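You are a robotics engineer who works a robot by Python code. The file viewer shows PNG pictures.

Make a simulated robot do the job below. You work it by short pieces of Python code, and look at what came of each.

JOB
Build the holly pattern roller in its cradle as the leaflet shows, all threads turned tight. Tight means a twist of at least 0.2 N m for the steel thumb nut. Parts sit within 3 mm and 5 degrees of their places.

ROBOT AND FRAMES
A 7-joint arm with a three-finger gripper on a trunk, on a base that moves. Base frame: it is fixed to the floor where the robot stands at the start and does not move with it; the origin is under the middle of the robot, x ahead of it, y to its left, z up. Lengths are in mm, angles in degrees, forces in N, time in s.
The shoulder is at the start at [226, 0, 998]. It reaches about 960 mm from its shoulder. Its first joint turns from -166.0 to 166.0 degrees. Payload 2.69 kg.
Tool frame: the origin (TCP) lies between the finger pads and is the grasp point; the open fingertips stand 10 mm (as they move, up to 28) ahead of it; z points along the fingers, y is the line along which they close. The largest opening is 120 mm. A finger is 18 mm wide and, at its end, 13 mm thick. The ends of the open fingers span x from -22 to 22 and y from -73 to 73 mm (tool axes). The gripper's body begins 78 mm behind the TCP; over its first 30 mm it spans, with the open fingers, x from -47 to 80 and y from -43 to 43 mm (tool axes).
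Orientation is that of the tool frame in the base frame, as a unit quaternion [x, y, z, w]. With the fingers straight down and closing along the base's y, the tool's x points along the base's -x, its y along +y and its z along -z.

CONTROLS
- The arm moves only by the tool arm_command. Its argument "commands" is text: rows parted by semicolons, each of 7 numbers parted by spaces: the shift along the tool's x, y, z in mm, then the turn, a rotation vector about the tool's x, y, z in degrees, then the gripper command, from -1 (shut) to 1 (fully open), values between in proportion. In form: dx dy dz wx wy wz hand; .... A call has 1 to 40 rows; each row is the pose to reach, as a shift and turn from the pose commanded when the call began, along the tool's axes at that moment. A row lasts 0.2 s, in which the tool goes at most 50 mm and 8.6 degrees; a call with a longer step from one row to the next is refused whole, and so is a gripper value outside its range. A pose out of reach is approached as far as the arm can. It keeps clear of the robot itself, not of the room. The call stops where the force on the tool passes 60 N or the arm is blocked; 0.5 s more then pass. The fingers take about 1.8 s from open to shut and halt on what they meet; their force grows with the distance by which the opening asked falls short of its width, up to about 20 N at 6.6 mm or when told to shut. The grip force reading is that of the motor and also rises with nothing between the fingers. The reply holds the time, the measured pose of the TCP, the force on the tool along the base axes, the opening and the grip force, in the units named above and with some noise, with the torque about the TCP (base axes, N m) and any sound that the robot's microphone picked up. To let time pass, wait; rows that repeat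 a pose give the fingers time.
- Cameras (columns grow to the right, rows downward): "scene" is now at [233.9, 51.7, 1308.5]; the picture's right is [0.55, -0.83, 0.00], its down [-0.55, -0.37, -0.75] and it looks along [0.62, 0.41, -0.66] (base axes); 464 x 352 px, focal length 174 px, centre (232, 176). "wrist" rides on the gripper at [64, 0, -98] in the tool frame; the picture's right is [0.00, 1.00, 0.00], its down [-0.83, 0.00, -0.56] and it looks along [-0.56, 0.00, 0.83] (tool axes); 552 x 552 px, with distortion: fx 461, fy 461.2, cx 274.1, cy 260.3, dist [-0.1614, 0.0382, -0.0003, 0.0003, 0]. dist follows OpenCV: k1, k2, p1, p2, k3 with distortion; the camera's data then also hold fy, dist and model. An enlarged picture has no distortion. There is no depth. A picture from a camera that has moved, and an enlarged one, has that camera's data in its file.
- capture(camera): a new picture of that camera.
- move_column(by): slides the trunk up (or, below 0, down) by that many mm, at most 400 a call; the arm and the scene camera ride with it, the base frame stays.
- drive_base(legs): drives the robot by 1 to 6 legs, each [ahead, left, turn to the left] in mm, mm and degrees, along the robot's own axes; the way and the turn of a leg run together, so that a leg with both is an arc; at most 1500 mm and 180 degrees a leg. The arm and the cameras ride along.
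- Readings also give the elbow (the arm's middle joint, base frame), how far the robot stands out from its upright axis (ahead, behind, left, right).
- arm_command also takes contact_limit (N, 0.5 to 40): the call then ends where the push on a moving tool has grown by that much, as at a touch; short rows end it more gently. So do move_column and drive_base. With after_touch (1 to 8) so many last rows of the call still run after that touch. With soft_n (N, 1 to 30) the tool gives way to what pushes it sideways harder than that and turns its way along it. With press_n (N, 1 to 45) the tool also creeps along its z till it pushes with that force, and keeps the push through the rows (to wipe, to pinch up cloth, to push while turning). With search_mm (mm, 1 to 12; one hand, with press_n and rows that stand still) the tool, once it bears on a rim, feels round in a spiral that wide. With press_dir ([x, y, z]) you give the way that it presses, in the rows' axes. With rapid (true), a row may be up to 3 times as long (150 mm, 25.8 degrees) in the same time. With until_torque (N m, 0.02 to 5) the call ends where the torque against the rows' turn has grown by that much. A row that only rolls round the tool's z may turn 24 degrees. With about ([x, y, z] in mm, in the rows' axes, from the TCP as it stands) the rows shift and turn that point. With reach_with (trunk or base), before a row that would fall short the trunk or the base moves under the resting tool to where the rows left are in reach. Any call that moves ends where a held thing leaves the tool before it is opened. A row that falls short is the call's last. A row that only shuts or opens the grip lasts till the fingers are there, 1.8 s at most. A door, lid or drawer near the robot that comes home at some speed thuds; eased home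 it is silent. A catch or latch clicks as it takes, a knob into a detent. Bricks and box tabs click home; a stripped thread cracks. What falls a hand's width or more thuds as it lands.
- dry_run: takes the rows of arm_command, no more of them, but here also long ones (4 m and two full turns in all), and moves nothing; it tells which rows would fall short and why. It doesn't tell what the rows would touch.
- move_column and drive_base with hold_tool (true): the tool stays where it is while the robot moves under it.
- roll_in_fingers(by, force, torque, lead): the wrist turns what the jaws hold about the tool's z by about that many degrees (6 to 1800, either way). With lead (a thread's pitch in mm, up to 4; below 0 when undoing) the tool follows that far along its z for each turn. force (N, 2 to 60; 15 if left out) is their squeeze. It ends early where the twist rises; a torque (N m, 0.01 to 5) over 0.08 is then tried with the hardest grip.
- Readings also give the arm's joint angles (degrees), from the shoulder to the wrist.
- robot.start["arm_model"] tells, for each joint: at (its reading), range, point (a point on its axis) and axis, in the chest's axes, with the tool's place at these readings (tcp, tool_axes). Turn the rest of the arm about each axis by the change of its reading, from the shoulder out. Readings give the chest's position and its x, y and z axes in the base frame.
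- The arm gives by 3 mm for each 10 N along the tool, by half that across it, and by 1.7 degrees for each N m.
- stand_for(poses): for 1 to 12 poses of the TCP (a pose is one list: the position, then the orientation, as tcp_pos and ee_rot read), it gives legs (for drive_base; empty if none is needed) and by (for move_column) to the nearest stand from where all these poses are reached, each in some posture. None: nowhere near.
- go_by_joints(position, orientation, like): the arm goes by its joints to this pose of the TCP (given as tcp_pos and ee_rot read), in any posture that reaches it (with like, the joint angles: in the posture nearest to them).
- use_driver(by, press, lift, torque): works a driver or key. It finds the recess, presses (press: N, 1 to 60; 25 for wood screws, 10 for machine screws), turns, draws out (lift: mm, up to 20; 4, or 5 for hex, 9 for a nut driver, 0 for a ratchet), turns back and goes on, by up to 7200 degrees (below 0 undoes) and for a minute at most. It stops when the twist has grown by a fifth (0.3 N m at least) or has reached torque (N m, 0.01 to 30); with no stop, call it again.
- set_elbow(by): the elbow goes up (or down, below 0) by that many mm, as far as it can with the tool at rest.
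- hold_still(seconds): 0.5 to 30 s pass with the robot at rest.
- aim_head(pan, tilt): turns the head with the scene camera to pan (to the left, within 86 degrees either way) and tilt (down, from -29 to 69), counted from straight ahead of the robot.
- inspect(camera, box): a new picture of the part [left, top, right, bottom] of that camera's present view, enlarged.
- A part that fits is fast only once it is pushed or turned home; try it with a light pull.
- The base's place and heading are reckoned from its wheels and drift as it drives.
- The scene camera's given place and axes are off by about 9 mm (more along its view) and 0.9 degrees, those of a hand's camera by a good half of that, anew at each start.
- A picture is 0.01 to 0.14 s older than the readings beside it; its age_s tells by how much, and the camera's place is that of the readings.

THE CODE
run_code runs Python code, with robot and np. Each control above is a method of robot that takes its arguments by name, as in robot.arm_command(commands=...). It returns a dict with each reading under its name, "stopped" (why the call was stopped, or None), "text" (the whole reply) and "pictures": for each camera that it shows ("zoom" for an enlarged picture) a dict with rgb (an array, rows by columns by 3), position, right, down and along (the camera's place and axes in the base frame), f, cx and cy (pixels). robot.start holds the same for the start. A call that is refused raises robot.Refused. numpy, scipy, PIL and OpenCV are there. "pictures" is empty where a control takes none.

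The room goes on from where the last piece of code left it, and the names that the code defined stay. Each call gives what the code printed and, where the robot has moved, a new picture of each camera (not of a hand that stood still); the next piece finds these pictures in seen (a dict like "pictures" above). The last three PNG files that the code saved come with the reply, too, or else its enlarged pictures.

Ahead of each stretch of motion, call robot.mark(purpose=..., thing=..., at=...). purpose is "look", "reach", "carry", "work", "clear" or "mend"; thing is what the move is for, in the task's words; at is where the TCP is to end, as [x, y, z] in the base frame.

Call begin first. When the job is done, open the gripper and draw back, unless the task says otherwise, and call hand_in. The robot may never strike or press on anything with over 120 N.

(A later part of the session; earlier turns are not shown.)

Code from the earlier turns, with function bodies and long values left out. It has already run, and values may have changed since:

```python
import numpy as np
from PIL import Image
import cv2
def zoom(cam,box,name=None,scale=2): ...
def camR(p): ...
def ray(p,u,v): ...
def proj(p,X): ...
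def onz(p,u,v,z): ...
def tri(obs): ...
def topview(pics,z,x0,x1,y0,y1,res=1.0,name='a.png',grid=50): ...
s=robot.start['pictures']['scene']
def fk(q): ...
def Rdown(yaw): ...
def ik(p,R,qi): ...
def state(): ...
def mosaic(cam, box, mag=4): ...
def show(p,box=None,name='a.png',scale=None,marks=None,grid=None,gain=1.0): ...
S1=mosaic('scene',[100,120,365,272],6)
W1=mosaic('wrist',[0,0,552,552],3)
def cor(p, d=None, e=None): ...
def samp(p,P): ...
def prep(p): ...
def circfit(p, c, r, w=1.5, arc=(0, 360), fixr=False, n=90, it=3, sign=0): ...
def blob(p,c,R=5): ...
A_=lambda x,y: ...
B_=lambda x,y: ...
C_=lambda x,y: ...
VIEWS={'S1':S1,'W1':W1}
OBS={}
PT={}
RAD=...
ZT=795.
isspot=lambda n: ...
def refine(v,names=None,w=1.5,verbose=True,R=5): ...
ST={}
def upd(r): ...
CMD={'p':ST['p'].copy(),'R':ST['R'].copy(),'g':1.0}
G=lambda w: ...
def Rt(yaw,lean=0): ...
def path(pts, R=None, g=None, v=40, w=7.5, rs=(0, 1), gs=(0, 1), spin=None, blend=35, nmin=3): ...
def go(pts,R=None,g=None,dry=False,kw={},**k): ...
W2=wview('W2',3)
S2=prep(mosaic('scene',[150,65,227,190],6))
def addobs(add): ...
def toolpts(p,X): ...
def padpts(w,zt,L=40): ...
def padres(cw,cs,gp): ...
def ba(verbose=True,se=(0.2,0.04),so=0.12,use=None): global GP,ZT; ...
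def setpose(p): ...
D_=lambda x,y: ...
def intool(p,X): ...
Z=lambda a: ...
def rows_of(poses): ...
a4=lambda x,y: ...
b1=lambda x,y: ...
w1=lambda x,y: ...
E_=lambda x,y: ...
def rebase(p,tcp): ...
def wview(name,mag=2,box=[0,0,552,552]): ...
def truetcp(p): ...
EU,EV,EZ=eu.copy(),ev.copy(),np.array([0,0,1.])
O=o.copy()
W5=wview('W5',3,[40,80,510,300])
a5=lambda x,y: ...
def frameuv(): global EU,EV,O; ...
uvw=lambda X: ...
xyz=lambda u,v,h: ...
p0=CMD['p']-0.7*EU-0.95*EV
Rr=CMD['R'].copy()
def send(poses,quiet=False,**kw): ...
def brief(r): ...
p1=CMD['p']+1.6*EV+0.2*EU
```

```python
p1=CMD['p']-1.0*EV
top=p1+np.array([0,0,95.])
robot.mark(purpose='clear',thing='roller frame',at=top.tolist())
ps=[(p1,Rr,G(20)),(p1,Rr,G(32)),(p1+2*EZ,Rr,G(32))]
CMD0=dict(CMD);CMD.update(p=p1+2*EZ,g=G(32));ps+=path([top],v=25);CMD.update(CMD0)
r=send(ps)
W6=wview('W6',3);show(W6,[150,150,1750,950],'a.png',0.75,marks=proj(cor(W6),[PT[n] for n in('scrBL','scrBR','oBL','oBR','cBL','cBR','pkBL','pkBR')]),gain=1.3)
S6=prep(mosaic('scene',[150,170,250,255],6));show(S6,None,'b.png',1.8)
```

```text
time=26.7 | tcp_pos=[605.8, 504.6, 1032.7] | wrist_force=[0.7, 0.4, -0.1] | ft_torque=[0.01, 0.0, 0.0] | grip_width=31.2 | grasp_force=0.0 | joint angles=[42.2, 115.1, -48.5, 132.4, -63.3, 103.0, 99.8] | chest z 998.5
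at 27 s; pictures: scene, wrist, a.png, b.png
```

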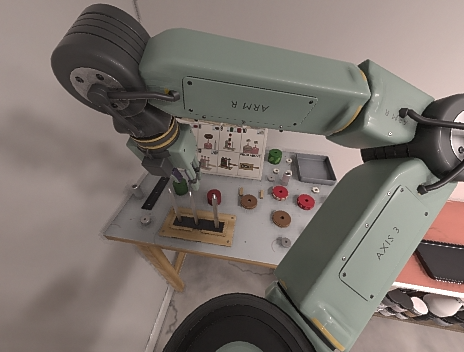

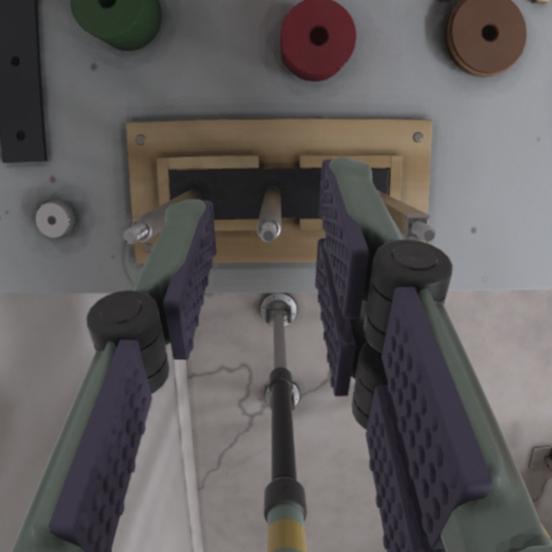

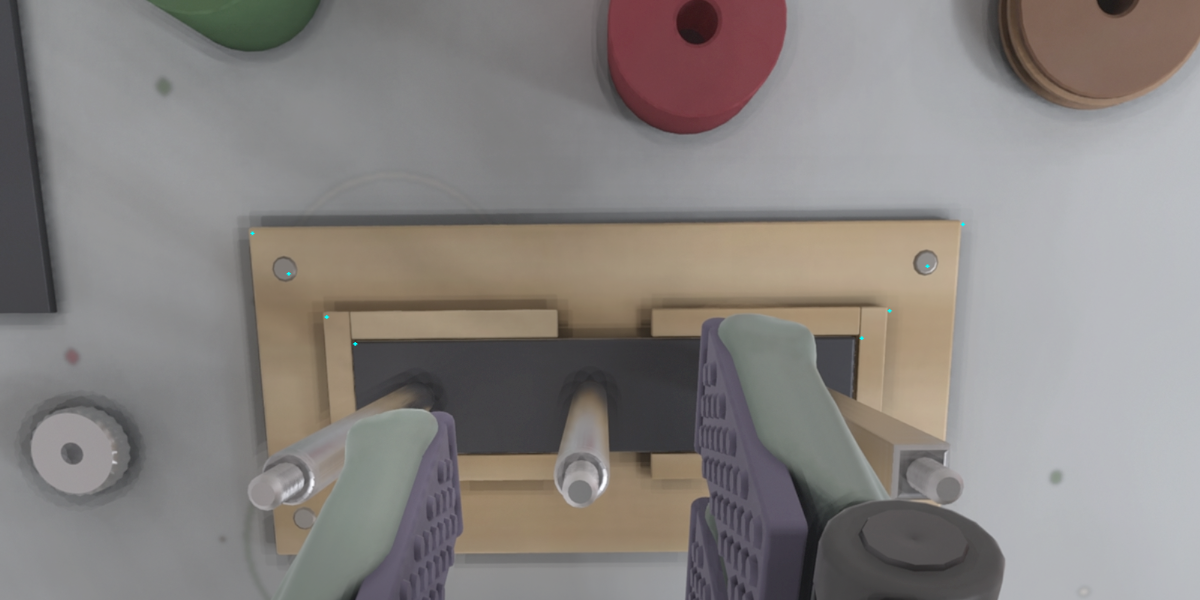

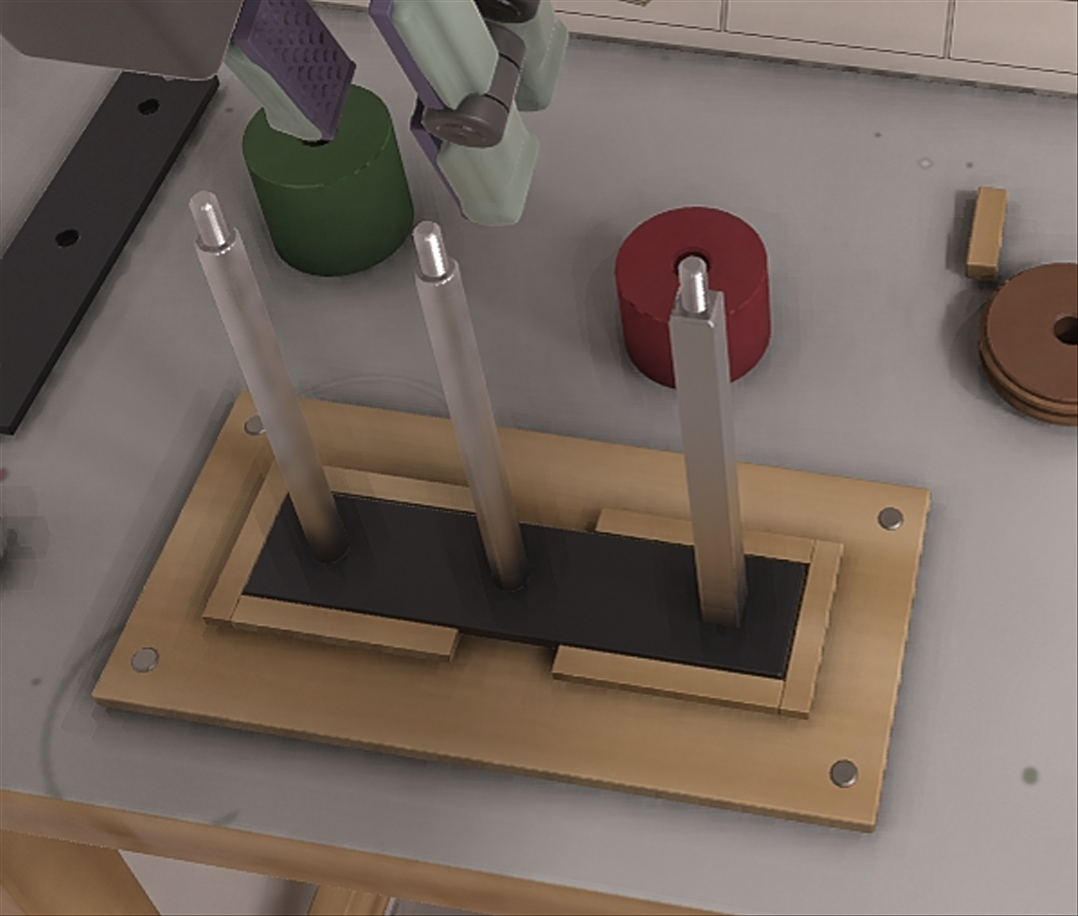

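```python
W6['read']=W6['tcp'].copy();rebase(W6,(W6['cmd']+W6['read'])/2)
VIEWS['S6']=S6
f6=lambda x,y:(150+x/.75,150+y/.75);g6=lambda x,y:(x/1.8,y/1.8)
addobs({'scrBL':{'W6':f6(284.5,268.5)},'scrBR':{'W6':f6(925.5,262.5),'S6':g6(889,517)},'oBL':{'W6':f6(323,312)},'oBR':{'W6':f6(887.5,307),'S6':g6(843,542)},'cBL':{'W6':f6(249,228)},'cBR':{'W6':f6(961,219.5),'S6':g6(931,489)},
'pkBL':{'W6':f6(351.5,338.5)},'pkBR':{'W6':f6(860,334.5)},'cFL':{'W6':f6(277,554),'S6':g6(93,695)},'cFR':{'S6':g6(875,824)},'s11':{'W6':f6(164,86.5)},'s15':{'W6':f6(1056,477),'S6':g6(1030,775)},'s16':{'W6':f6(72,356.5)},
'scrFL':{'W6':f6(305,518),'S6':g6(145,659),'S1':b1(122,399)},'scrFR':{'S6':g6(844,772),'S1':b1(1053,551),'W5':proj(cor(W5),xyz(-37.5,-95,6))[0]},
'redL':{'W6':f6(698,20)},'nutL':{'W6':f6(72,453),'S1':A_(338,743)},'wspot':{'S6':g6(925,162)},
't1':{'W6':f6(263,492),'S6':g6(203,198)},'t2':{'W6':f6(579.5,491),'S6':g6(427,229)},'t3':{'W6':f6(948,488),'S6':g6(692,264)}})
OBS.pop(('W5','scrFR'))
ba(so=0.25,se=(0.7,0.12));frameuv()
for n in('t1','t2','t3'):print(n,uvw(PT[n]))
RAD.update(berry1=26,berry2=26,dirty=26,brownR=26,brownL=26,redL=22.5,redR=22.5,green=22.5,holly=26,wA=11,wB=11,wC=11,wD=11,sleeveR=11,sleeveL=11)
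for n in PT:
    if n in RAD:
        o=[]
        for v in('S1','W1','W2','W3','W6'):
            if (v,n) in OBS:
                c,r_,m,sh=circfit(cor(VIEWS[v]),PT[n],RAD[n],2.0);o.append(f'{v} {(c-PT[n])[:2]} r={r_:.1f} {sh:.2f}')
        print(n,uvw(PT[n]),o)
```

```text
wrist [ 4.24 -7.69  0.41  0.34  0.4  -0.2 ] sd [0.23 0.4  0.61 0.11 0.09 0.09]
scene [ 3.03  0.88  8.68 -0.36 -0.61  0.34] ZT 819.91 1.14 GP [ 9.86 28.07 46.52  0.35  2.14 13.08  9.11] padrms 0.62
S1 47 med 0.19 e [ 0.06  0.08 -0.06 -0.03  0.03  0.02] [('old_t3', 0.6), ('old_fc1', 0.5)]
W1 31 med 0.11 e [ 0.44  0.43  0.05  0.05 -0.04  0.06] [('redL', 0.8)]
W2 14 med 0.11 e [ 0.19  0.17  0.05  0.01 -0.01  0.  ] []
W3 11 med 0.08 e [-0.29 -0.23  0.7  -0.01 -0.01  0.05] []
W4 11 med 0.07 e [ 0.07  0.28 -0.21  0.04 -0.02 -0.16] []
W5 6 med 0.04 e [-0.42 -0.26 -0.6  -0.05  0.06 -0.02] []
W6 18 med 0.11 e [0.82 0.42 0.54 0.07 0.02 0.02] []
S6 12 med 0.17 e [-0.13 -0.08 -0.12  0.01  0.   -0.01] []
t1 [  0.11  56.62 157.62]
t2 [ -0.17   4.64 157.55]
t3 [ -0.15 -55.36 157.81]
berry1 [   8.15 -336.62   19.35] ['S1 [0.11 0.11] r=26.2 0.82', 'W1 [ 0.33 -0.14] r=26.1 0.79']
brownR [  59.02 -244.81   14.6 ] ['S1 [-0.58  0.36] r=26.9 0.76', 'W1 [ 0.46 -0.43] r=26.5 0.67']
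brownL [ 107.34 -139.93   13.81] ['S1 [-0.46  0.24] r=27.0 0.73', 'W1 [ 0.49 -0.53] r=26.7 0.73']
redL [ 97.7  -24.55  33.75] ['S1 [-0.29  0.39] r=22.9 0.84', 'W1 [-0.07  0.19] r=22.9 0.91', 'W2 [-0.01  0.07] r=22.5 0.94', 'W3 [-0.09  0.06] r=22.4 0.84', 'W6 [-0.19  0.47] r=22.9 0.96']
green [121.29 100.72  44.31] ['S1 [-0.37 -0.09] r=22.9 0.92', 'W2 [0.17 0.2 ] r=22.8 0.93', 'W3 [0.22 0.12] r=22.8 0.96']
berry2 [ 134.92 -325.51   20.36] ['S1 [-0.02  0.6 ] r=26.3 0.77', 'W1 [0.41 0.28] r=26.1 0.90']
dirty [ 159.92 -242.99   19.33] ['S1 [0.19 0.44] r=26.4 0.67', 'W1 [0.18 0.1 ] r=26.3 0.74']
wD [ 197.96 -368.89   10.21] ['S1 [ 0.41 -0.08] r=11.8 0.87', 'W1 [ 0.77 -0.28] r=11.8 0.84']
sleeveR [ 217.52 -261.86   53.49] ['S1 [ 0.08 -0.07] r=12.3 0.74', 'W1 [0.25 0.11] r=12.0 0.60']
wB [ 270.05 -231.65   15.43] ['S1 [0.05 0.02] r=11.7 0.71', 'W1 [1.93 0.37] r=11.7 0.91']
wA [ 347.12 -285.63   12.06] ['S1 [ 0.7  -0.47] r=11.8 0.74', 'W1 [ 1.54 -0.37] r=11.9 0.90']
holly [ 347.85 -225.68   44.03] ['S1 [-0.02  0.77] r=26.3 0.81', 'W1 [-0.04  0.52] r=26.3 0.90']
at 27 s; pictures: none, as the robot has not moved
```

```python
RAD.update(berry1=26.2,berry2=26.2,dirty=26.2,brownR=26.3,brownL=26.3,redL=22.8,redR=22.8,green=22.8,holly=26.2,wA=11.8,wB=11.8,wC=11.8,wD=11.8,sleeveR=12,sleeveL=12)
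addobs({'wC':{'W1':C_(343,578),'S1':B_(430,393)}})
for n in ('wA','wB','wD','berry1','berry2','redL','green','holly'):
    for v in('S1','W1','W2','W3','W6'):
        if (v,n) in OBS:
            p=cor(VIEWS[v]);c=onz(p,*OBS[(v,n)],PT[n][2]);c,r_,m,sh=circfit(p,c,RAD[n],1.2)
            if sh>0.7:OBS[(v,n)]=proj(p,c)[0]
ba(so=0.25,se=(0.7,0.12));frameuv()
c1=cor(S1)
PT['wC']=onz(cor(W1),*C_(343,578),ZT+11)
PT['redR']=circfit(c1,onz(c1,*B_(807,606),ZT+34),22.8,1.5)[0]
PT['sleeveL']=onz(c1,*A_(260,496),PT['sleeveR'][2]);PT['nutF']=onz(c1,*B_(409,913),PT['nutL'][2]);PT['handle']=onz(c1,*B_(884,1040),ZT+27);PT['ph1']=onz(c1,*A_(366,631),ZT+4)
for n in PT:
    if n in RAD or n[:3] in('nut','han') or n[:2]=='ph' or n in('t1','t2','t3'):print(n,uvw(PT[n]))
def topuv(pics,h,u0,u1,v0,v1,res,name='a.png',grid=50,gain=1):
    U,V=np.meshgrid(np.arange(u1,u0,-res),np.arange(v1,v0,-res),indexing='ij');P=O+U[...,None]*EU+V[...,None]*EV+h*EZ
    out=np.zeros(U.shape+(3,),np.uint8)
    for p in pics:
        uv=proj(p,P.reshape(-1,3)).astype(np.float32);H,W=p['rgb'].shape[:2];m=((uv[:,0]>=0)&(uv[:,0]<W-1)&(uv[:,1]>=0)&(uv[:,1]<H-1)&((P.reshape(-1,3)-p['position'])@p['along']>0)).reshape(U.shape)
        im=cv2.remap(np.ascontiguousarray(p['rgb']),uv[:,0].reshape(U.shape),uv[:,1].reshape(U.shape),cv2.INTER_CUBIC);out[m]=im[m]
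    if gain!=1: out=np.clip(255*(out/255.)**(1/gain),0,255).astype(np.uint8)
    if grid:
        for g in np.arange(np.ceil(u0/grid)*grid,u1,grid):
            r_=min(int(round((u1-g)/res)),out.shape[0]-1);out[r_,::4]=(0,0,255);cv2.putText(out,str(int(g)),(2,r_-2),0,0.4,(0,0,255),1)
        for g in np.arange(np.ceil(v0/grid)*grid,v1,grid):
            c_=min(int(round((v1-g)/res)),out.shape[1]-1);out[::4,c_]=(0,0,255);cv2.putText(out,str(int(g)),(c_+2,12),0,0.4,(0,0,255),1)
    if name:Image.fromarray(out).save(name)
    return out
topuv([c1],0,-100,430,-500,300,0.65);topuv([cor(W1)],11,120,430,-470,-150,0.35,'b.png');
print('leaflet',uvw(onz(c1,*A_(421,356),ZT)),uvw(onz(c1,*B_(220,452),ZT)),uvw(tri([(c1,*B_(254,72)),(cor(W1),*C_(527,834))])[0]))
print('tray top',[uvw(tri([(c1,*B_(*a)),(cor(W1),*C_(*b))])[0]) for a,b in [((522,428),(262,545)),((489,253),(311,723))]])
print('wall/table left',uvw(onz(c1,*A_(25,862),ZT)),uvw(onz(c1,*A_(250,553),ZT)),'back',uvw(onz(cor(W1),*C_(300,738),ZT)),'yaw',np.degrees(np.arctan2(EU[1],EU[0])))
```

```text
wrist [ 4.24 -7.79  0.4   0.37  0.4  -0.21] sd [0.23 0.4  0.6  0.11 0.09 0.09]
scene [ 2.98  0.39  8.62 -0.31 -0.61  0.35] ZT 819.85 1.14 GP [ 9.89 28.13 46.52  0.37  2.15 13.08  9.12] padrms 0.62
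S1 48 med 0.14 e [-0.    0.11 -0.07 -0.04  0.03  0.02] [('old_t3', 0.6), ('old_fc1', 0.6)]
W1 32 med 0.06 e [ 0.31  0.25  0.21  0.04 -0.06  0.06] []
W2 14 med 0.08 e [ 0.28  0.22 -0.03  0.    0.   -0.02] []
W3 11 med 0.06 e [-0.28 -0.33  0.76  0.01 -0.02  0.05] []
W4 11 med 0.07 e [ 0.06  0.27 -0.25  0.04 -0.02 -0.16] []
W5 6 med 0.04 e [-0.43 -0.27 -0.63 -0.05  0.07 -0.02] []
W6 18 med 0.11 e [0.82 0.38 0.39 0.07 0.02 0.03] []
S6 12 med 0.16 e [-0.08 -0.14 -0.11  0.01  0.01 -0.01] []
berry1 [   8.5  -336.76   19.25]
brownR [  58.98 -244.75   14.79]
brownL [ 107.22 -139.93   14.04]
redL [ 97.63 -24.28  33.86]
green [121.4  101.04  43.63]
berry2 [ 135.35 -325.16   20.29]
dirty [ 159.74 -242.88   19.62]
wD [ 198.74 -369.28    9.99]
sleeveR [ 217.17 -261.66   53.89]
nutB [ 227.04 -211.79   15.61]
wB [ 275.75 -232.7    10.5 ]
wA [ 350.55 -286.95    9.86]
holly [ 347.66 -224.97   44.15]
ph2 [ 96.7  184.18   5.5 ]
ph3 [156.6  183.63   5.57]
nutL [-15.09 160.73  16.13]
t1 [  0.18  56.62 157.72]
t2 [ -0.09   4.62 157.68]
t3 [ -0.06 -55.4  157.97]
wC [ 272.87 -280.41   11.  ]
redR [ 140.3  -422.29   34.  ]
sleeveL [ 72.35 230.89  53.89]
nutF [ -16.62 -251.96   16.13]
handle [ -40.52 -403.24   27.  ]
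ph1 [ 45.08 185.08   4.  ]
leaflet [221.67 248.05   0.  ] [ 221.94 -175.39    0.  ] [ 290.87 -165.    174.64]
tray top [array([ 239.47, -318.48,   24.01]), array([ 386.59, -318.69,   20.85])]
wall/table left [-74.72 262.43  -0.  ] [ 79.88 262.53   0.  ] back [ 424.23 -338.6     0.  ] yaw 12.103606024986272
at 27 s; pictures: a.png, b.png
```

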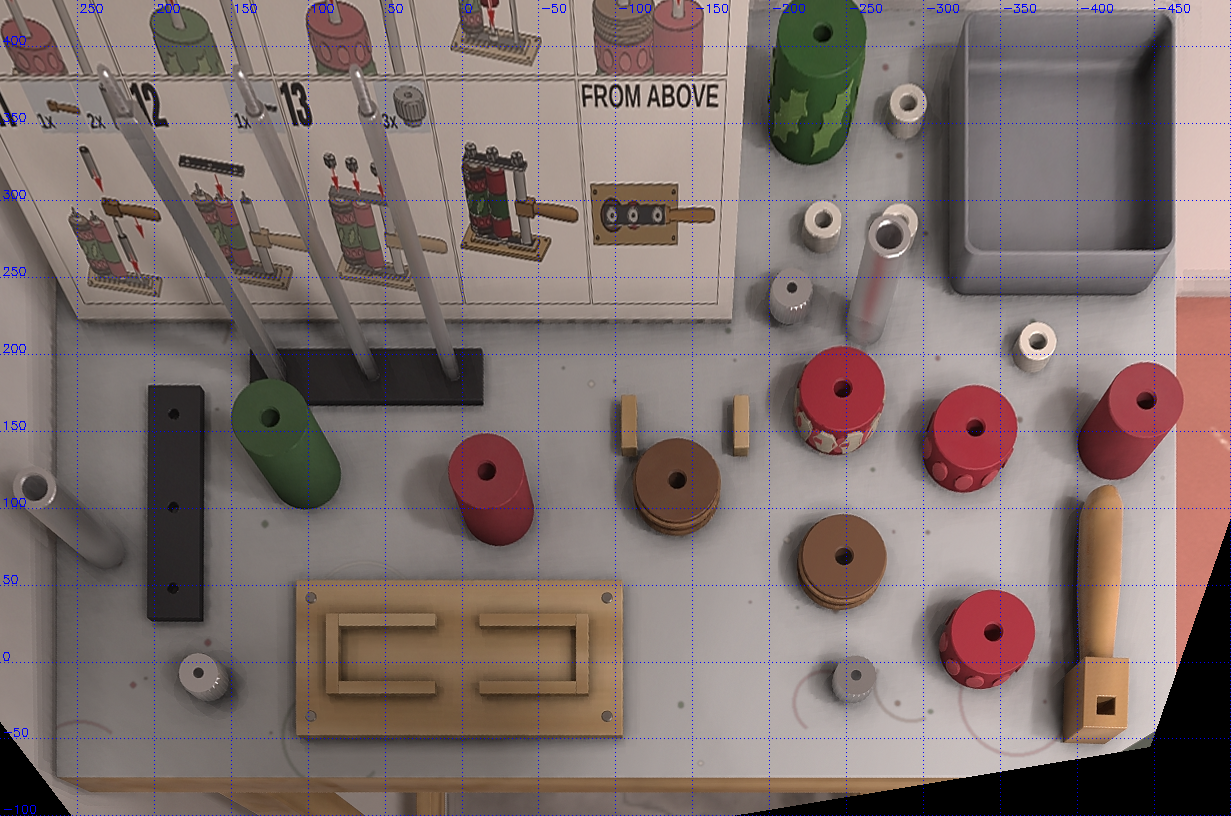

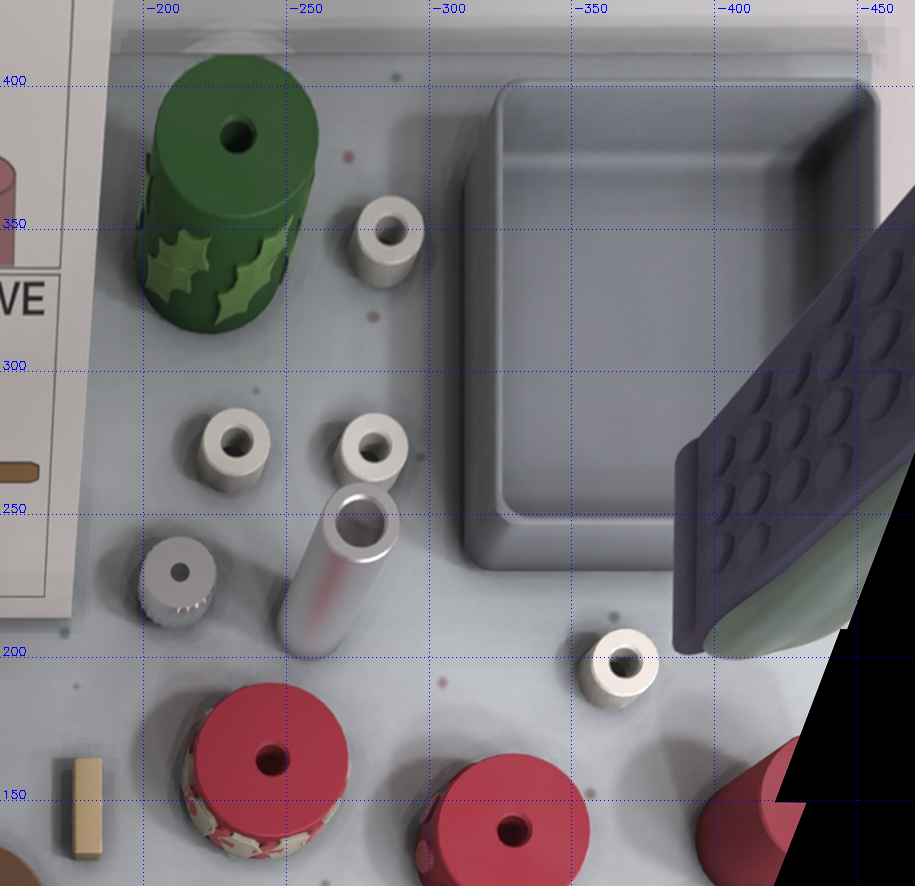

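```python
def boxedges(x0,x1,y0,y1,z0,z1):
    C=np.array([[x,y,z] for x in(x0,x1) for y in(y0,y1) for z in(z0,z1)],float)
    return [(C[i],C[j]) for i in range(8) for j in range(i) if (C[i]!=C[j]).sum()==1]
def overlay(p,tcp,R,boxes,scale):
    im=show(p,None,None,scale,gain=1.3);q=cor(p)
    for b,col in boxes:
        for a,c in boxedges(*b):
            uv=proj(q,tcp+np.array([a,c])@R.T)*scale;cv2.line(im,tuple(uv[0].astype(int)),tuple(uv[1].astype(int)),col,1,cv2.LINE_AA)
    return im
BX=[((-28,28,-43,43,-135,-78),(255,255,0)),((-50,-20,-15,15,-135,-100),(255,0,0)),((48,80,-16,16,-120,-85),(0,255,255))]
SG=prep(mosaic('scene',[40,0,240,200],3))
i1=overlay(S2,W2['tcp'],W2['R'],BX,1.3);i2=overlay(SG,W6['tcp'],W6['R'],BX,1.6)
Image.fromarray(i1).save('a.png');Image.fromarray(i2).save('b.png')
S00=dict(s);S00['cam']='scene'
Image.fromarray(overlay(S00,np.array([544.1,4.9,1128.1]),Rdown(180),BX,5)[:1000,1400:]).save('c.png')
```

```text
at 27 s; pictures: a.png, b.png, c.png
```

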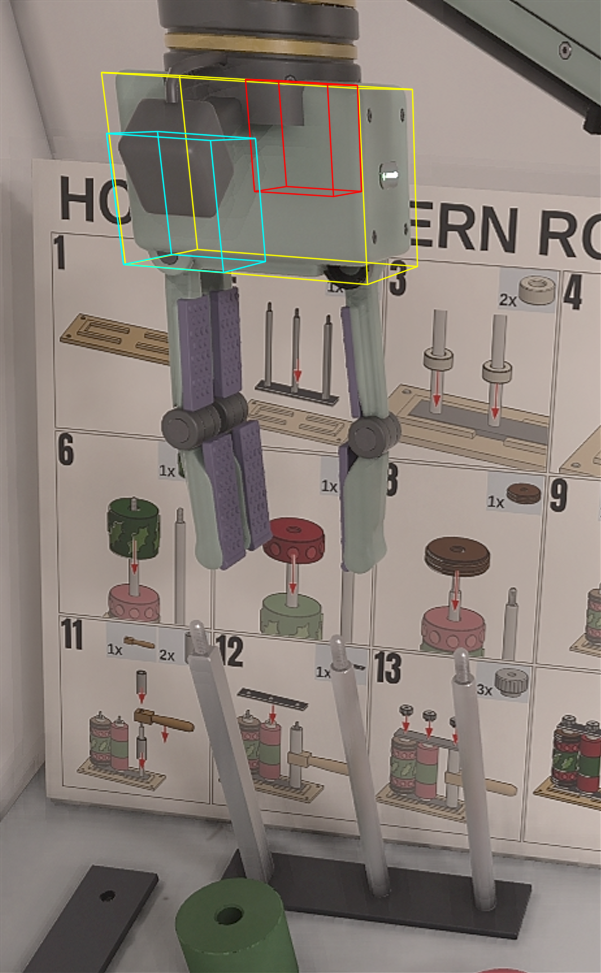

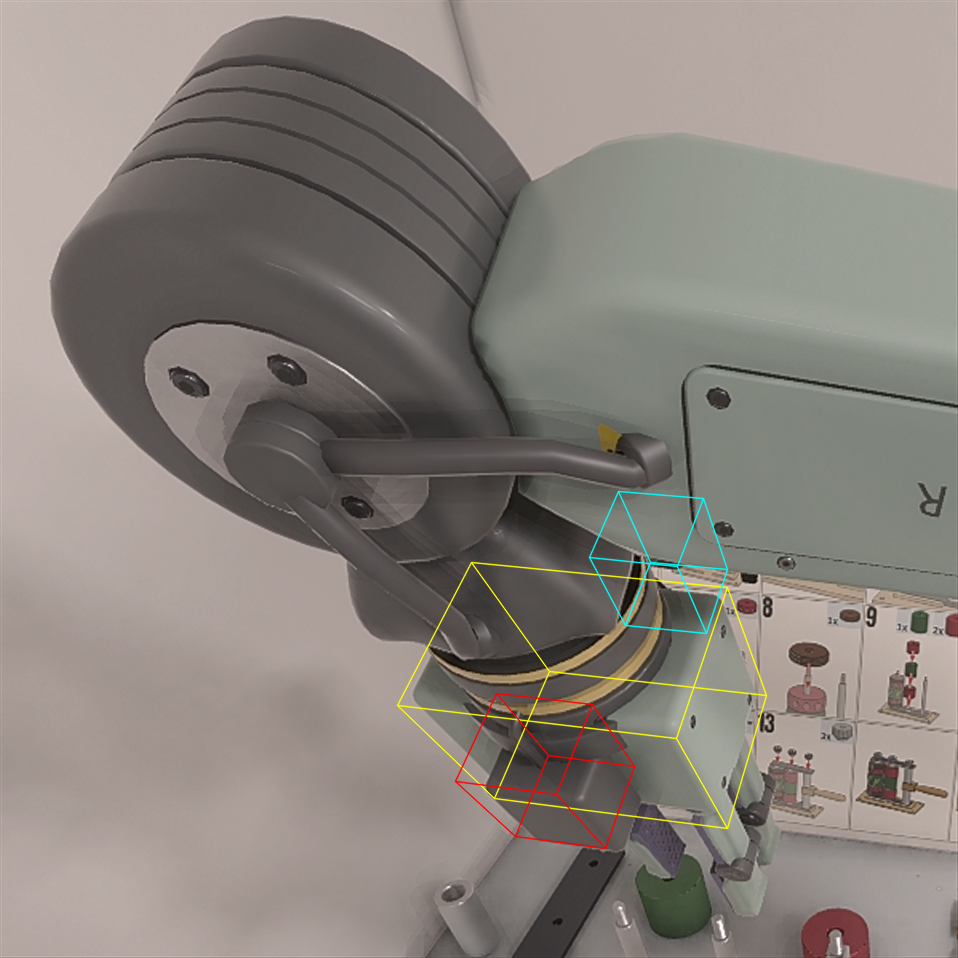

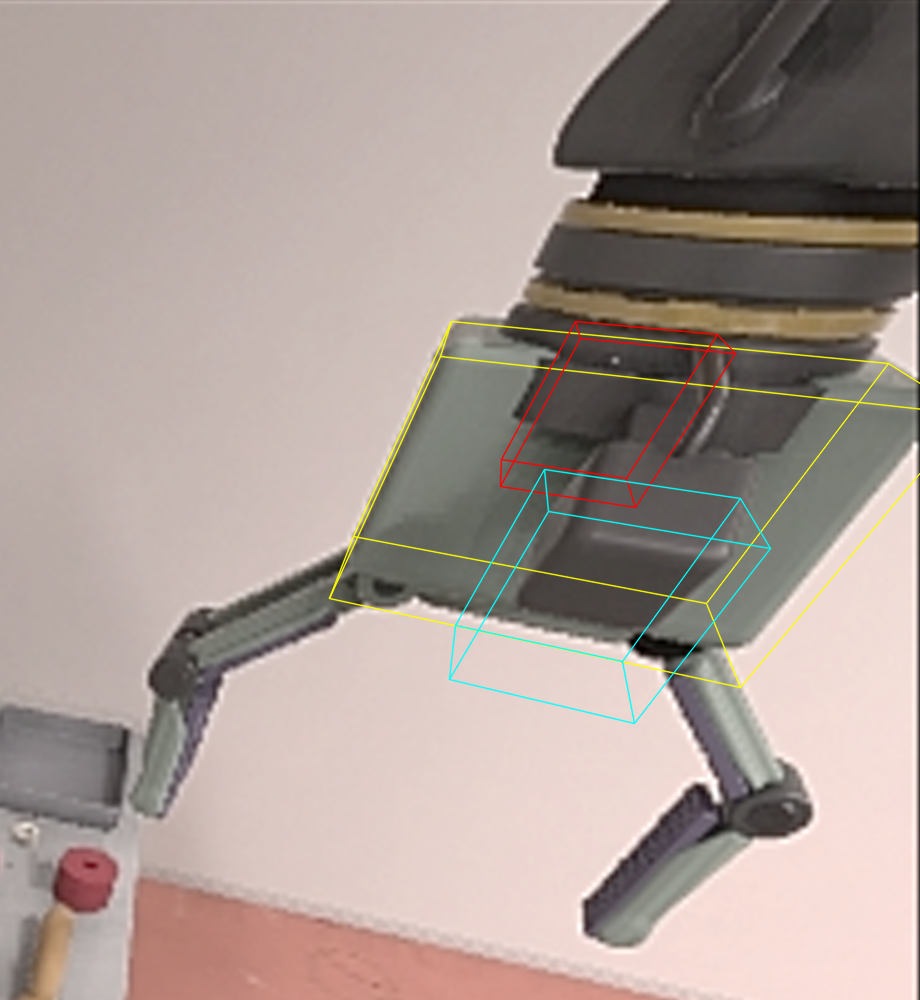

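```python
YAW0=np.degrees(np.arctan2(EU[1],EU[0]))
RT=lambda psi,lean=0:Rt(YAW0+psi,lean)
def ztip(w): return 28.1-62*(1-np.sqrt(1-((w/2-16.4)/62)**2))
def boxpts(x0,x1,y0,y1,z0,z1,d=6):
    g=[np.linspace(a,b,max(2,int(abs(b-a)/d)+2)) for a,b in((x0,x1),(y0,y1),(z0,z1))]
    P=np.stack(np.meshgrid(*g,indexing='ij'),-1);m=np.ones(P.shape[:3],bool);m[1:-1,1:-1,1:-1]=False;return P[m]
def cylpts(r,z0,z1):
    return np.array([[r*np.cos(a),r*np.sin(a),z] for a in np.arange(0,6.28,0.2) for z in np.arange(z0,z1+1,8)])
BODY=np.vstack([boxpts(-26,26,-43,43,-134,-78),boxpts(26,82,-17,17,-130,-92),boxpts(-64,-26,-19,19,-132,-95),cylpts(34,-165,-134),cylpts(45,-200,-165),cylpts(64,-280,-200)])
def handpts(w):
    zt=ztip(w);F=[]
    for x0,x1,sg in((4,22,1),(-22,-4,1),(-9,9,-1)):
        F.append(boxpts(x0,x1,sg*w/2,sg*(w/2+13.5),zt-44,zt,4));F.append(boxpts(x0-2,x1+2,sg*(w/2+2),sg*(w/2+20),zt-57,zt-40,5))
        for t in np.linspace(0,1,8):
            y=(w/2+11)*(1-t)+27.4*t;z=(zt-48)*(1-t)-82*t;F.append(boxpts(x0,x1,sg*(y-8),sg*(y+7),z,z+.1))
    return np.vstack(F),BODY
def sd_cyl(P,u,v,r,h0,h1):
    a=np.hypot(P[:,0]-u,P[:,1]-v)-r;b=np.maximum(h0-P[:,2],P[:,2]-h1);return np.hypot(np.maximum(a,0),np.maximum(b,0))+np.minimum(np.maximum(a,b),0)
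def sd_box(P,u0,u1,v0,v1,h0,h1):
    d=np.maximum(np.array([u0,v0,h0])-P,P-np.array([u1,v1,h1]));return np.linalg.norm(np.maximum(d,0),axis=1)+np.minimum(d.max(1),0)
la=np.arctan2(69,174.6)
def sd_leaf(P):
    a=(P[:,0]-222)*np.sin(la)+P[:,2]*np.cos(la);n=(P[:,0]-222)*np.cos(la)-P[:,2]*np.sin(la)
    return np.minimum(sd_box(np.stack([a,P[:,1],n],1),0,305,-175,250,0,5),sd_box(P,230,400,-175,250,0,4))
OB={'wallL':lambda P:263-P[:,1],'wallB':lambda P:424-P[:,0],'leaf':sd_leaf,'tray':lambda P:sd_box(P,233,394,-452,-313,0,25),'blk1':lambda P:sd_box(P,134,168,-113,-103,0,9),'blk2':lambda P:sd_box(P,134,168,-186,-176,0,9),
'cradle':lambda P:sd_box(P,-50,50,-105,105,0,11),'plate':lambda P:sd_box(P,26,178,167,202,0,5),'handle':lambda P:sd_box(P,-53,113,-427,-392,0,28)}
def setcyl(n,u,v,r,h):OB[n]=lambda P:sd_cyl(P,u,v,r,0,h)
for n in list(RAD)+['nutL','nutB','nutF']:
    a=uvw(PT[n]);setcyl(n,a[0],a[1],RAD.get(n,13)+(1.2 if n[:2] in('be','ho','di','br') else 0),a[2])
for n in('t1','t2','t3'):a=uvw(PT[n]);setcyl(n,a[0],a[1],7 if n=='t3' else 5,158)
M3=np.array([EU,EV,EZ])
def clear(p,R,w,skip=(),held=None):
    F,B=handpts(w);L=np.vstack([F,B]+([held] if held is not None else []));P=(p+L@R.T-O)@M3.T
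    d={n:float(f(P).min()) for n,f in OB.items() if n not in skip};n=min(d,key=d.get);return round(d[n],1),n
print([round(ztip(w),1) for w in(0,10,24,40,53,70,90,120)])
for n,w in [('wA',36),('wB',36),('wC',36),('wD',36),('holly',68),('brownL',68),('brownR',68),('berry1',68),('berry2',68),('redL',60),('redR',60),('green',60),('sleeveR',36),('nutB',38),('nutL',38),('nutF',38)]:
    a=uvw(PT[n]);hb={'holly':20,'redL':12,'redR':12,'green':20,'sleeveR':30}.get(n,2)
    print(n,[(ps_,*clear(xyz(a[0],a[1],hb+ztip(w)),RT(ps_),w,[n])) for ps_ in range(0,241,30)])
```

```text
[np.float64(25.9), np.float64(27.0), np.float64(27.9), np.float64(28.0), np.float64(27.3), np.float64(25.2), np.float64(21.1), np.float64(10.2)]
wA [(0, -8.5, 'wallB'), (30, -12.0, 'tray'), (60, -8.7, 'tray'), (90, 4.1, 'tray'), (120, 2.5, 'tray'), (150, -5.7, 'tray'), (180, -5.4, 'tray'), (210, -5.7, 'tray'), (240, 0.8, 'holly')]
wB [(0, 4.4, 'wC'), (30, -2.4, 'wC'), (60, 0.2, 'leaf'), (90, -2.4, 'leaf'), (120, 1.2, 'holly'), (150, 4.6, 'leaf'), (180, 4.4, 'wC'), (210, 1.7, 'nutB'), (240, -2.4, 'leaf')]
wC [(0, 1.1, 'tray'), (30, -5.7, 'tray'), (60, -2.2, 'tray'), (90, 7.3, 'sleeveR'), (120, 6.1, 'wB'), (150, -0.5, 'wB'), (180, 1.1, 'tray'), (210, -2.4, 'wB'), (240, 7.6, 'sleeveR')]
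wD [(0, 12.3, 'tray'), (30, -0.5, 'tray'), (60, -4.0, 'tray'), (90, 2.8, 'tray'), (120, -4.0, 'tray'), (150, -0.5, 'tray'), (180, 12.3, 'tray'), (210, 10.7, 'tray'), (240, 2.5, 'tray')]
holly [(0, -5.7, 'wallB'), (30, -3.2, 'wallB'), (60, -2.3, 'leaf'), (90, -1.2, 'leaf'), (120, -2.5, 'leaf'), (150, -2.3, 'leaf'), (180, -2.1, 'leaf'), (210, -1.5, 'leaf'), (240, -2.5, 'leaf')]
brownL [(0, 4.8, 'blk2'), (30, -1.3, 'blk2'), (60, -3.3, 'blk2'), (90, 4.9, 'blk1'), (120, -3.3, 'blk1'), (150, -3.3, 'blk1'), (180, 4.8, 'blk1'), (210, -1.6, 'blk2'), (240, 4.5, 'blk2')]
brownR [(0, 25.4, 'berry1'), (30, 33.1, 'berry2'), (60, 21.7, 'dirty'), (90, 15.2, 'nutF'), (120, 18.2, 'nutF'), (150, 30.0, 'berry1'), (180, 33.4, 'berry1'), (210, 34.1, 'nutF'), (240, 13.3, 'nutF')]
berry1 [(0, 7.7, 'handle'), (30, 3.1, 'handle'), (60, 12.4, 'handle'), (90, 33.2, 'handle'), (120, 23.4, 'handle'), (150, 9.6, 'handle'), (180, 7.7, 'handle'), (210, 9.6, 'handle'), (240, 23.4, 'handle')]
berry2 [(0, 10.6, 'dirty'), (30, 13.1, 'wD'), (60, 17.7, 'wD'), (90, 15.4, 'wD'), (120, 12.5, 'dirty'), (150, 8.6, 'dirty'), (180, 7.5, 'dirty'), (210, 14.5, 'dirty'), (240, 17.7, 'wD')]
redL [(0, 25.7, 'cradle'), (30, 18.1, 'cradle'), (60, 5.5, 'cradle'), (90, 4.3, 'cradle'), (120, 5.5, 'cradle'), (150, 13.4, 't2'), (180, 14.1, 't3'), (210, 6.9, 'cradle'), (240, 1.0, 'cradle')]
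redR [(0, 18.3, 'handle'), (30, -0.0, 'handle'), (60, -12.3, 'handle'), (90, -12.3, 'handle'), (120, 2.5, 'handle'), (150, 17.4, 'handle'), (180, 5.3, 'handle'), (210, -9.5, 'handle'), (240, -12.3, 'handle')]
green [(0, 27.0, 'plate'), (30, 28.1, 'plate'), (60, 32.2, 'cradle'), (90, 29.3, 'cradle'), (120, 29.3, 'plate'), (150, 22.9, 'plate'), (180, 27.0, 'plate'), (210, 22.9, 'plate'), (240, 24.4, 'cradle')]
sleeveR [(0, 15.4, 'nutB'), (30, 12.4, 'dirty'), (60, 10.4, 'dirty'), (90, 10.4, 'dirty'), (120, 14.2, 'dirty'), (150, 14.9, 'nutB'), (180, 13.1, 'dirty'), (210, 10.4, 'dirty'), (240, 10.4, 'dirty')]
nutB [(0, -1.1, 'sleeveR'), (30, -2.5, 'sleeveR'), (60, -2.5, 'leaf'), (90, 4.4, 'wB'), (120, -1.7, 'leaf'), (150, -1.4, 'sleeveR'), (180, -2.2, 'leaf'), (210, -2.4, 'leaf'), (240, -1.8, 'leaf')]
nutL [(0, 23.2, 'cradle'), (30, 16.6, 'cradle'), (60, 4.0, 'plate'), (90, 8.6, 'plate'), (120, 6.2, 'plate'), (150, 5.8, 'plate'), (180, 19.1, 'plate'), (210, 23.1, 'cradle'), (240, 17.0, 'plate')]
nutF [(0, 25.0, 'berry1'), (30, 19.6, 'brownR'), (60, 9.2, 'brownR'), (90, 15.6, 'brownR'), (120, 10.3, 'brownR'), (150, 14.0, 'brownR'), (180, 27.3, 'berry1'), (210, 27.4, 'berry1'), (240, 18.2, 'brownR')]
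at 27 s; pictures: none, as the robot has not moved
```

```python
def check(ps,skip=(),held=None):
    prev=(CMD['p'],CMD['R'],CMD['g']);o=[]
    for i,(p,R,g) in enumerate(ps):
        for pp in ((p+prev[0])/2,p):
            o.append((*clear(pp,R,ST['w'] if g<-0.95 or held is not None else (g+1)*60,skip,held),i))
        prev=(p,R,g)
    return min(o)
def move(pts,R=None,g=None,purpose=None,thing=None,at=None,skip=(),held=None,minc=4,kw={},pre=[],**k):
    C0=dict(CMD)
    if pre:CMD.update(p=pre[-1][0],R=pre[-1][1],g=pre[-1][2])
    ps=pre+path(pts,R,g,**k);CMD.update(C0)
    c=check(ps[len(pre):],skip,held) ;print('rows',len(ps),'clearance',c)
    if c[0]<minc:raise RuntimeError('too close')
    if len(ps)>40:raise RuntimeError('too long')
    t=robot.dry_run(commands=rows_of(ps))['text']
    if 'every row is in reach' not in t:raise RuntimeError(t)
    if purpose:robot.mark(purpose=purpose,thing=thing,at=[round(float(x),1) for x in (ps[-1][0] if at is None else at)])
    return send(ps,**kw)
def wview(name,mag=2,box=[0,0,552,552]):
    p=prep(mosaic('wrist',box,mag));p['read']=ST['p'].copy();p['cmd']=CMD['p'].copy();rebase(p,0.7*CMD['p']+0.3*ST['p']);p['w']=ST['w']
    if name:VIEWS[name]=p
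    return p
a=uvw(PT['wD']);gp_=xyz(a[0],a[1],3+ztip(24))
r=move([xyz(20,-120,215),gp_+[0,0,110],gp_+[0,0,45]],RT(0),G(38),'reach','white spacer washer',gp_,v=45,blend=70)
W7=wview('W7',3);show(W7,None,'a.png',0.6,marks=proj(cor(W7),[PT[n] for n in PT if np.linalg.norm(PT[n]-gp_)<200]))
```

```text
rows 15 clearance (22.4, 't3', 2)
time=30.3 | tcp_pos=[880.4, 177.8, 893.1] | wrist_force=[0.6, -0.5, 0.0] | ft_torque=[-0.01, -0.01, 0.0] | grip_width=37.8 | grasp_force=0.0 | joint angles=[72.9, 101.9, -81.7, 94.3, -77.1, 97.4, 22.4] | chest z 997.1
at 30 s; pictures: scene, wrist, a.png
```

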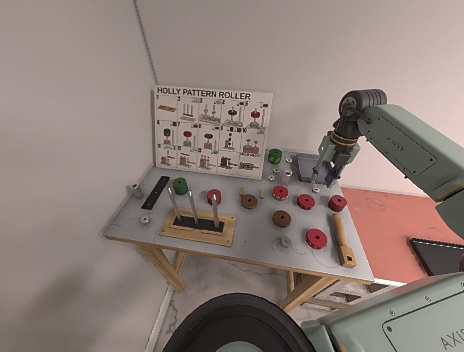

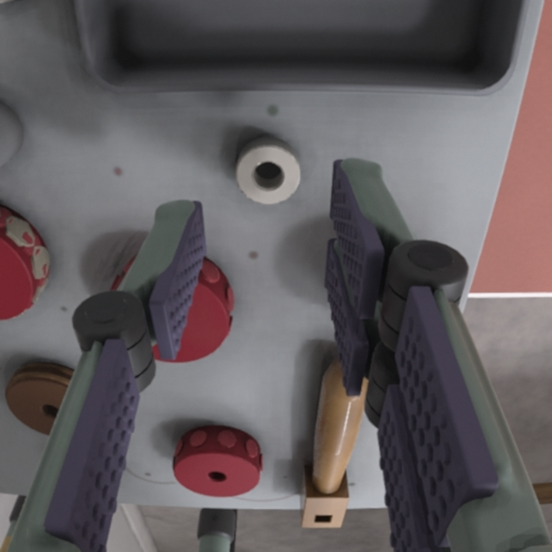

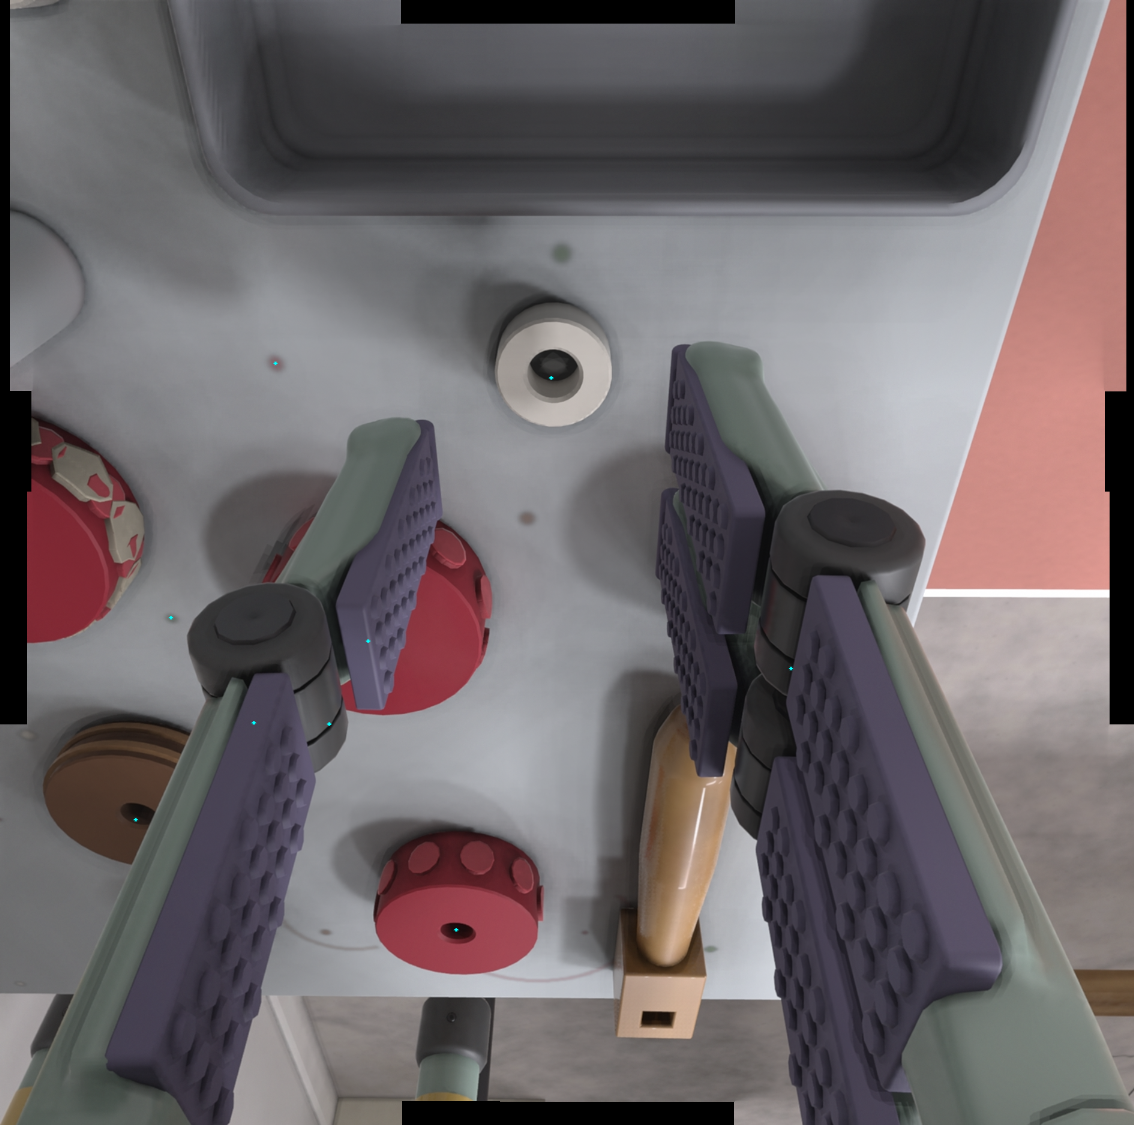

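```python
addobs({'s5':{'W7':C_(276,363)},'s4':{'W7':C_(172,618)},'berry1':{'W7':C_(457,931)},'brownR':{'W7':C_(138,816)},'wD':{'W7':C_(554,374)},'handle':{'W7':C_(657.5,1019),'S1':B_(884,1040)},
's18':{'W7':C_(527,518),'W1':C_(157.5,395)},'s19':{'W7':C_(326,932),'S1':B_(488,973)}})
p=cor(W7);c,r_,m,sh=circfit(p,onz(p,*C_(554,374),PT['wD'][2]),11.6,0.7);OBS[('W7','wD')]=proj(p,c)[0];print(c,r_,m,sh)
ba(so=0.25,se=(0.7,0.12));frameuv();print(uvw(PT['wD']),uvw(PT['handle']))
p=cor(W7)
def ring(p,c,r,n=36):
    a=np.linspace(0,2*np.pi,n,endpoint=False);return proj(p,np.array(c)+r*np.stack([np.cos(a),np.sin(a),0*a],1))
c=PT['wD'];print(circfit(p,c,5.5,0.6),circfit(p,c,11.5,0.7))
show(W7,[800,480,1050,730],'a.png',4,marks=np.vstack([ring(p,c,11.8),ring(p,c,5.5),ring(p,np.r_[c[:2],ZT],11.8),ring(p,np.r_[c[:2],ZT],5)]))
print(intool(W7,c),intool(W7,np.r_[c[:2],ZT]))
```

```text
[880.41 179.7  829.84] 11.65299257384337 0.05962893901345073 0.9444444444444444
wrist [ 4.27 -7.75  0.37  0.36  0.41 -0.21] sd [0.22 0.38 0.59 0.1  0.08 0.08]
scene [ 3.09  0.62  8.43 -0.33 -0.61  0.34] ZT 819.87 0.82 GP [ 9.87 28.11 46.53  0.37  2.15 13.08  9.12] padrms 0.62
S1 50 med 0.14 e [ 0.03  0.09 -0.08 -0.04  0.02  0.01] [('old_t3', 0.6), ('old_fc1', 0.6)]
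W1 33 med 0.08 e [ 0.31  0.29  0.13  0.05 -0.06  0.06] []
W2 14 med 0.08 e [ 0.27  0.26 -0.05  0.    0.   -0.02] []
W3 11 med 0.05 e [-0.31 -0.31  0.73  0.01 -0.02  0.04] []
W4 11 med 0.07 e [ 0.09  0.3  -0.26  0.04 -0.02 -0.16] []
W5 6 med 0.05 e [-0.39 -0.24 -0.63 -0.05  0.06 -0.02] []
W6 18 med 0.1 e [0.86 0.42 0.37 0.07 0.02 0.02] []
S6 12 med 0.17 e [-0.09 -0.14 -0.1   0.01  0.   -0.01] []
W7 8 med 0.07 e [-0.13 -0.15  0.15 -0.02  0.03  0.01] []
[ 199.19 -369.67    9.42] [ -39.22 -404.95   23.95]
(array([880.13, 179.9 , 829.29]), np.float64(5.88650516192585), 0.07225310251998085, 0.9555555555555556) (array([880.32, 179.92, 829.29]), np.float64(11.676822570712721), 0.060855713559966204, 0.9444444444444444)
[ 0.6   0.11 65.46] [ 0.65  0.14 74.88]
at 30 s; pictures: a.png
```

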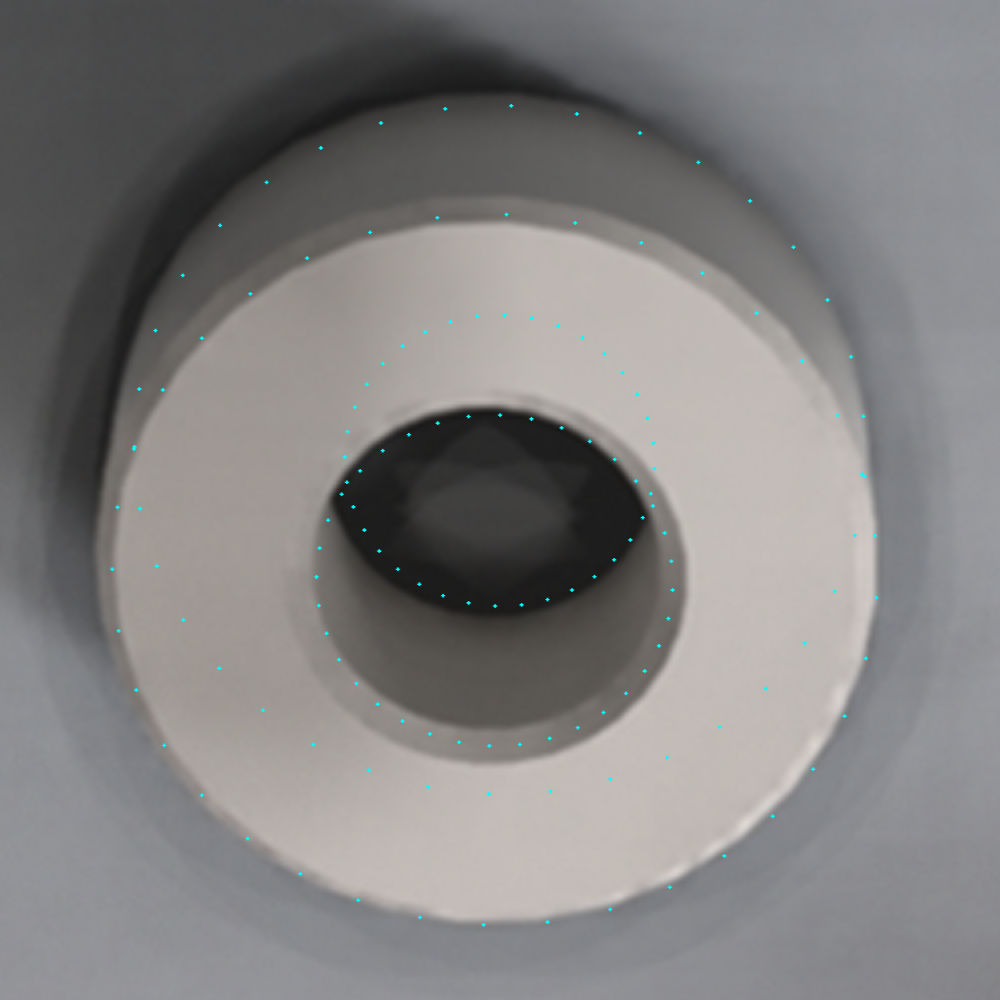

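```python
def grasp(dtool,thing,skip,g_open=None,v=16,minc=1,hold=1):
    tgt=CMD['p']+CMD['R']@np.array(dtool,float)
    ps=path([tgt],g=g_open,v=v,gs=(0,0.5));c=check(ps,skip);print('clearance',c)
    if c[0]<minc:raise RuntimeError('too close')
    robot.mark(purpose='reach',thing=thing,at=tgt.round(1).tolist())
    return send(ps+[(tgt,CMD['R'],ps[-1][2])]+[(tgt,CMD['R'],-1)]*hold)
r=grasp([0.55,0.15,44],'white spacer washer',['wD'])
W8=wview(None,3,[170,100,370,300]);show(W8,None,'a.png',1.5)
```

```text
clearance (11.7, 'tray', 3)
time=32.2 | tcp_pos=[880.4, 180.4, 848.1] | wrist_force=[-0.4, 0.2, -1.0] | mean force=[0.19, 0.18, -0.11] | ft_torque=[-0.02, 0.0, 0.05] | grip_width=22.7 | grasp_force=20.2 | joint angles=[73.0, 98.9, -85.1, 96.3, -80.3, 94.0, 23.2] | chest z 997.1
at 32 s; pictures: scene, wrist, a.png
```

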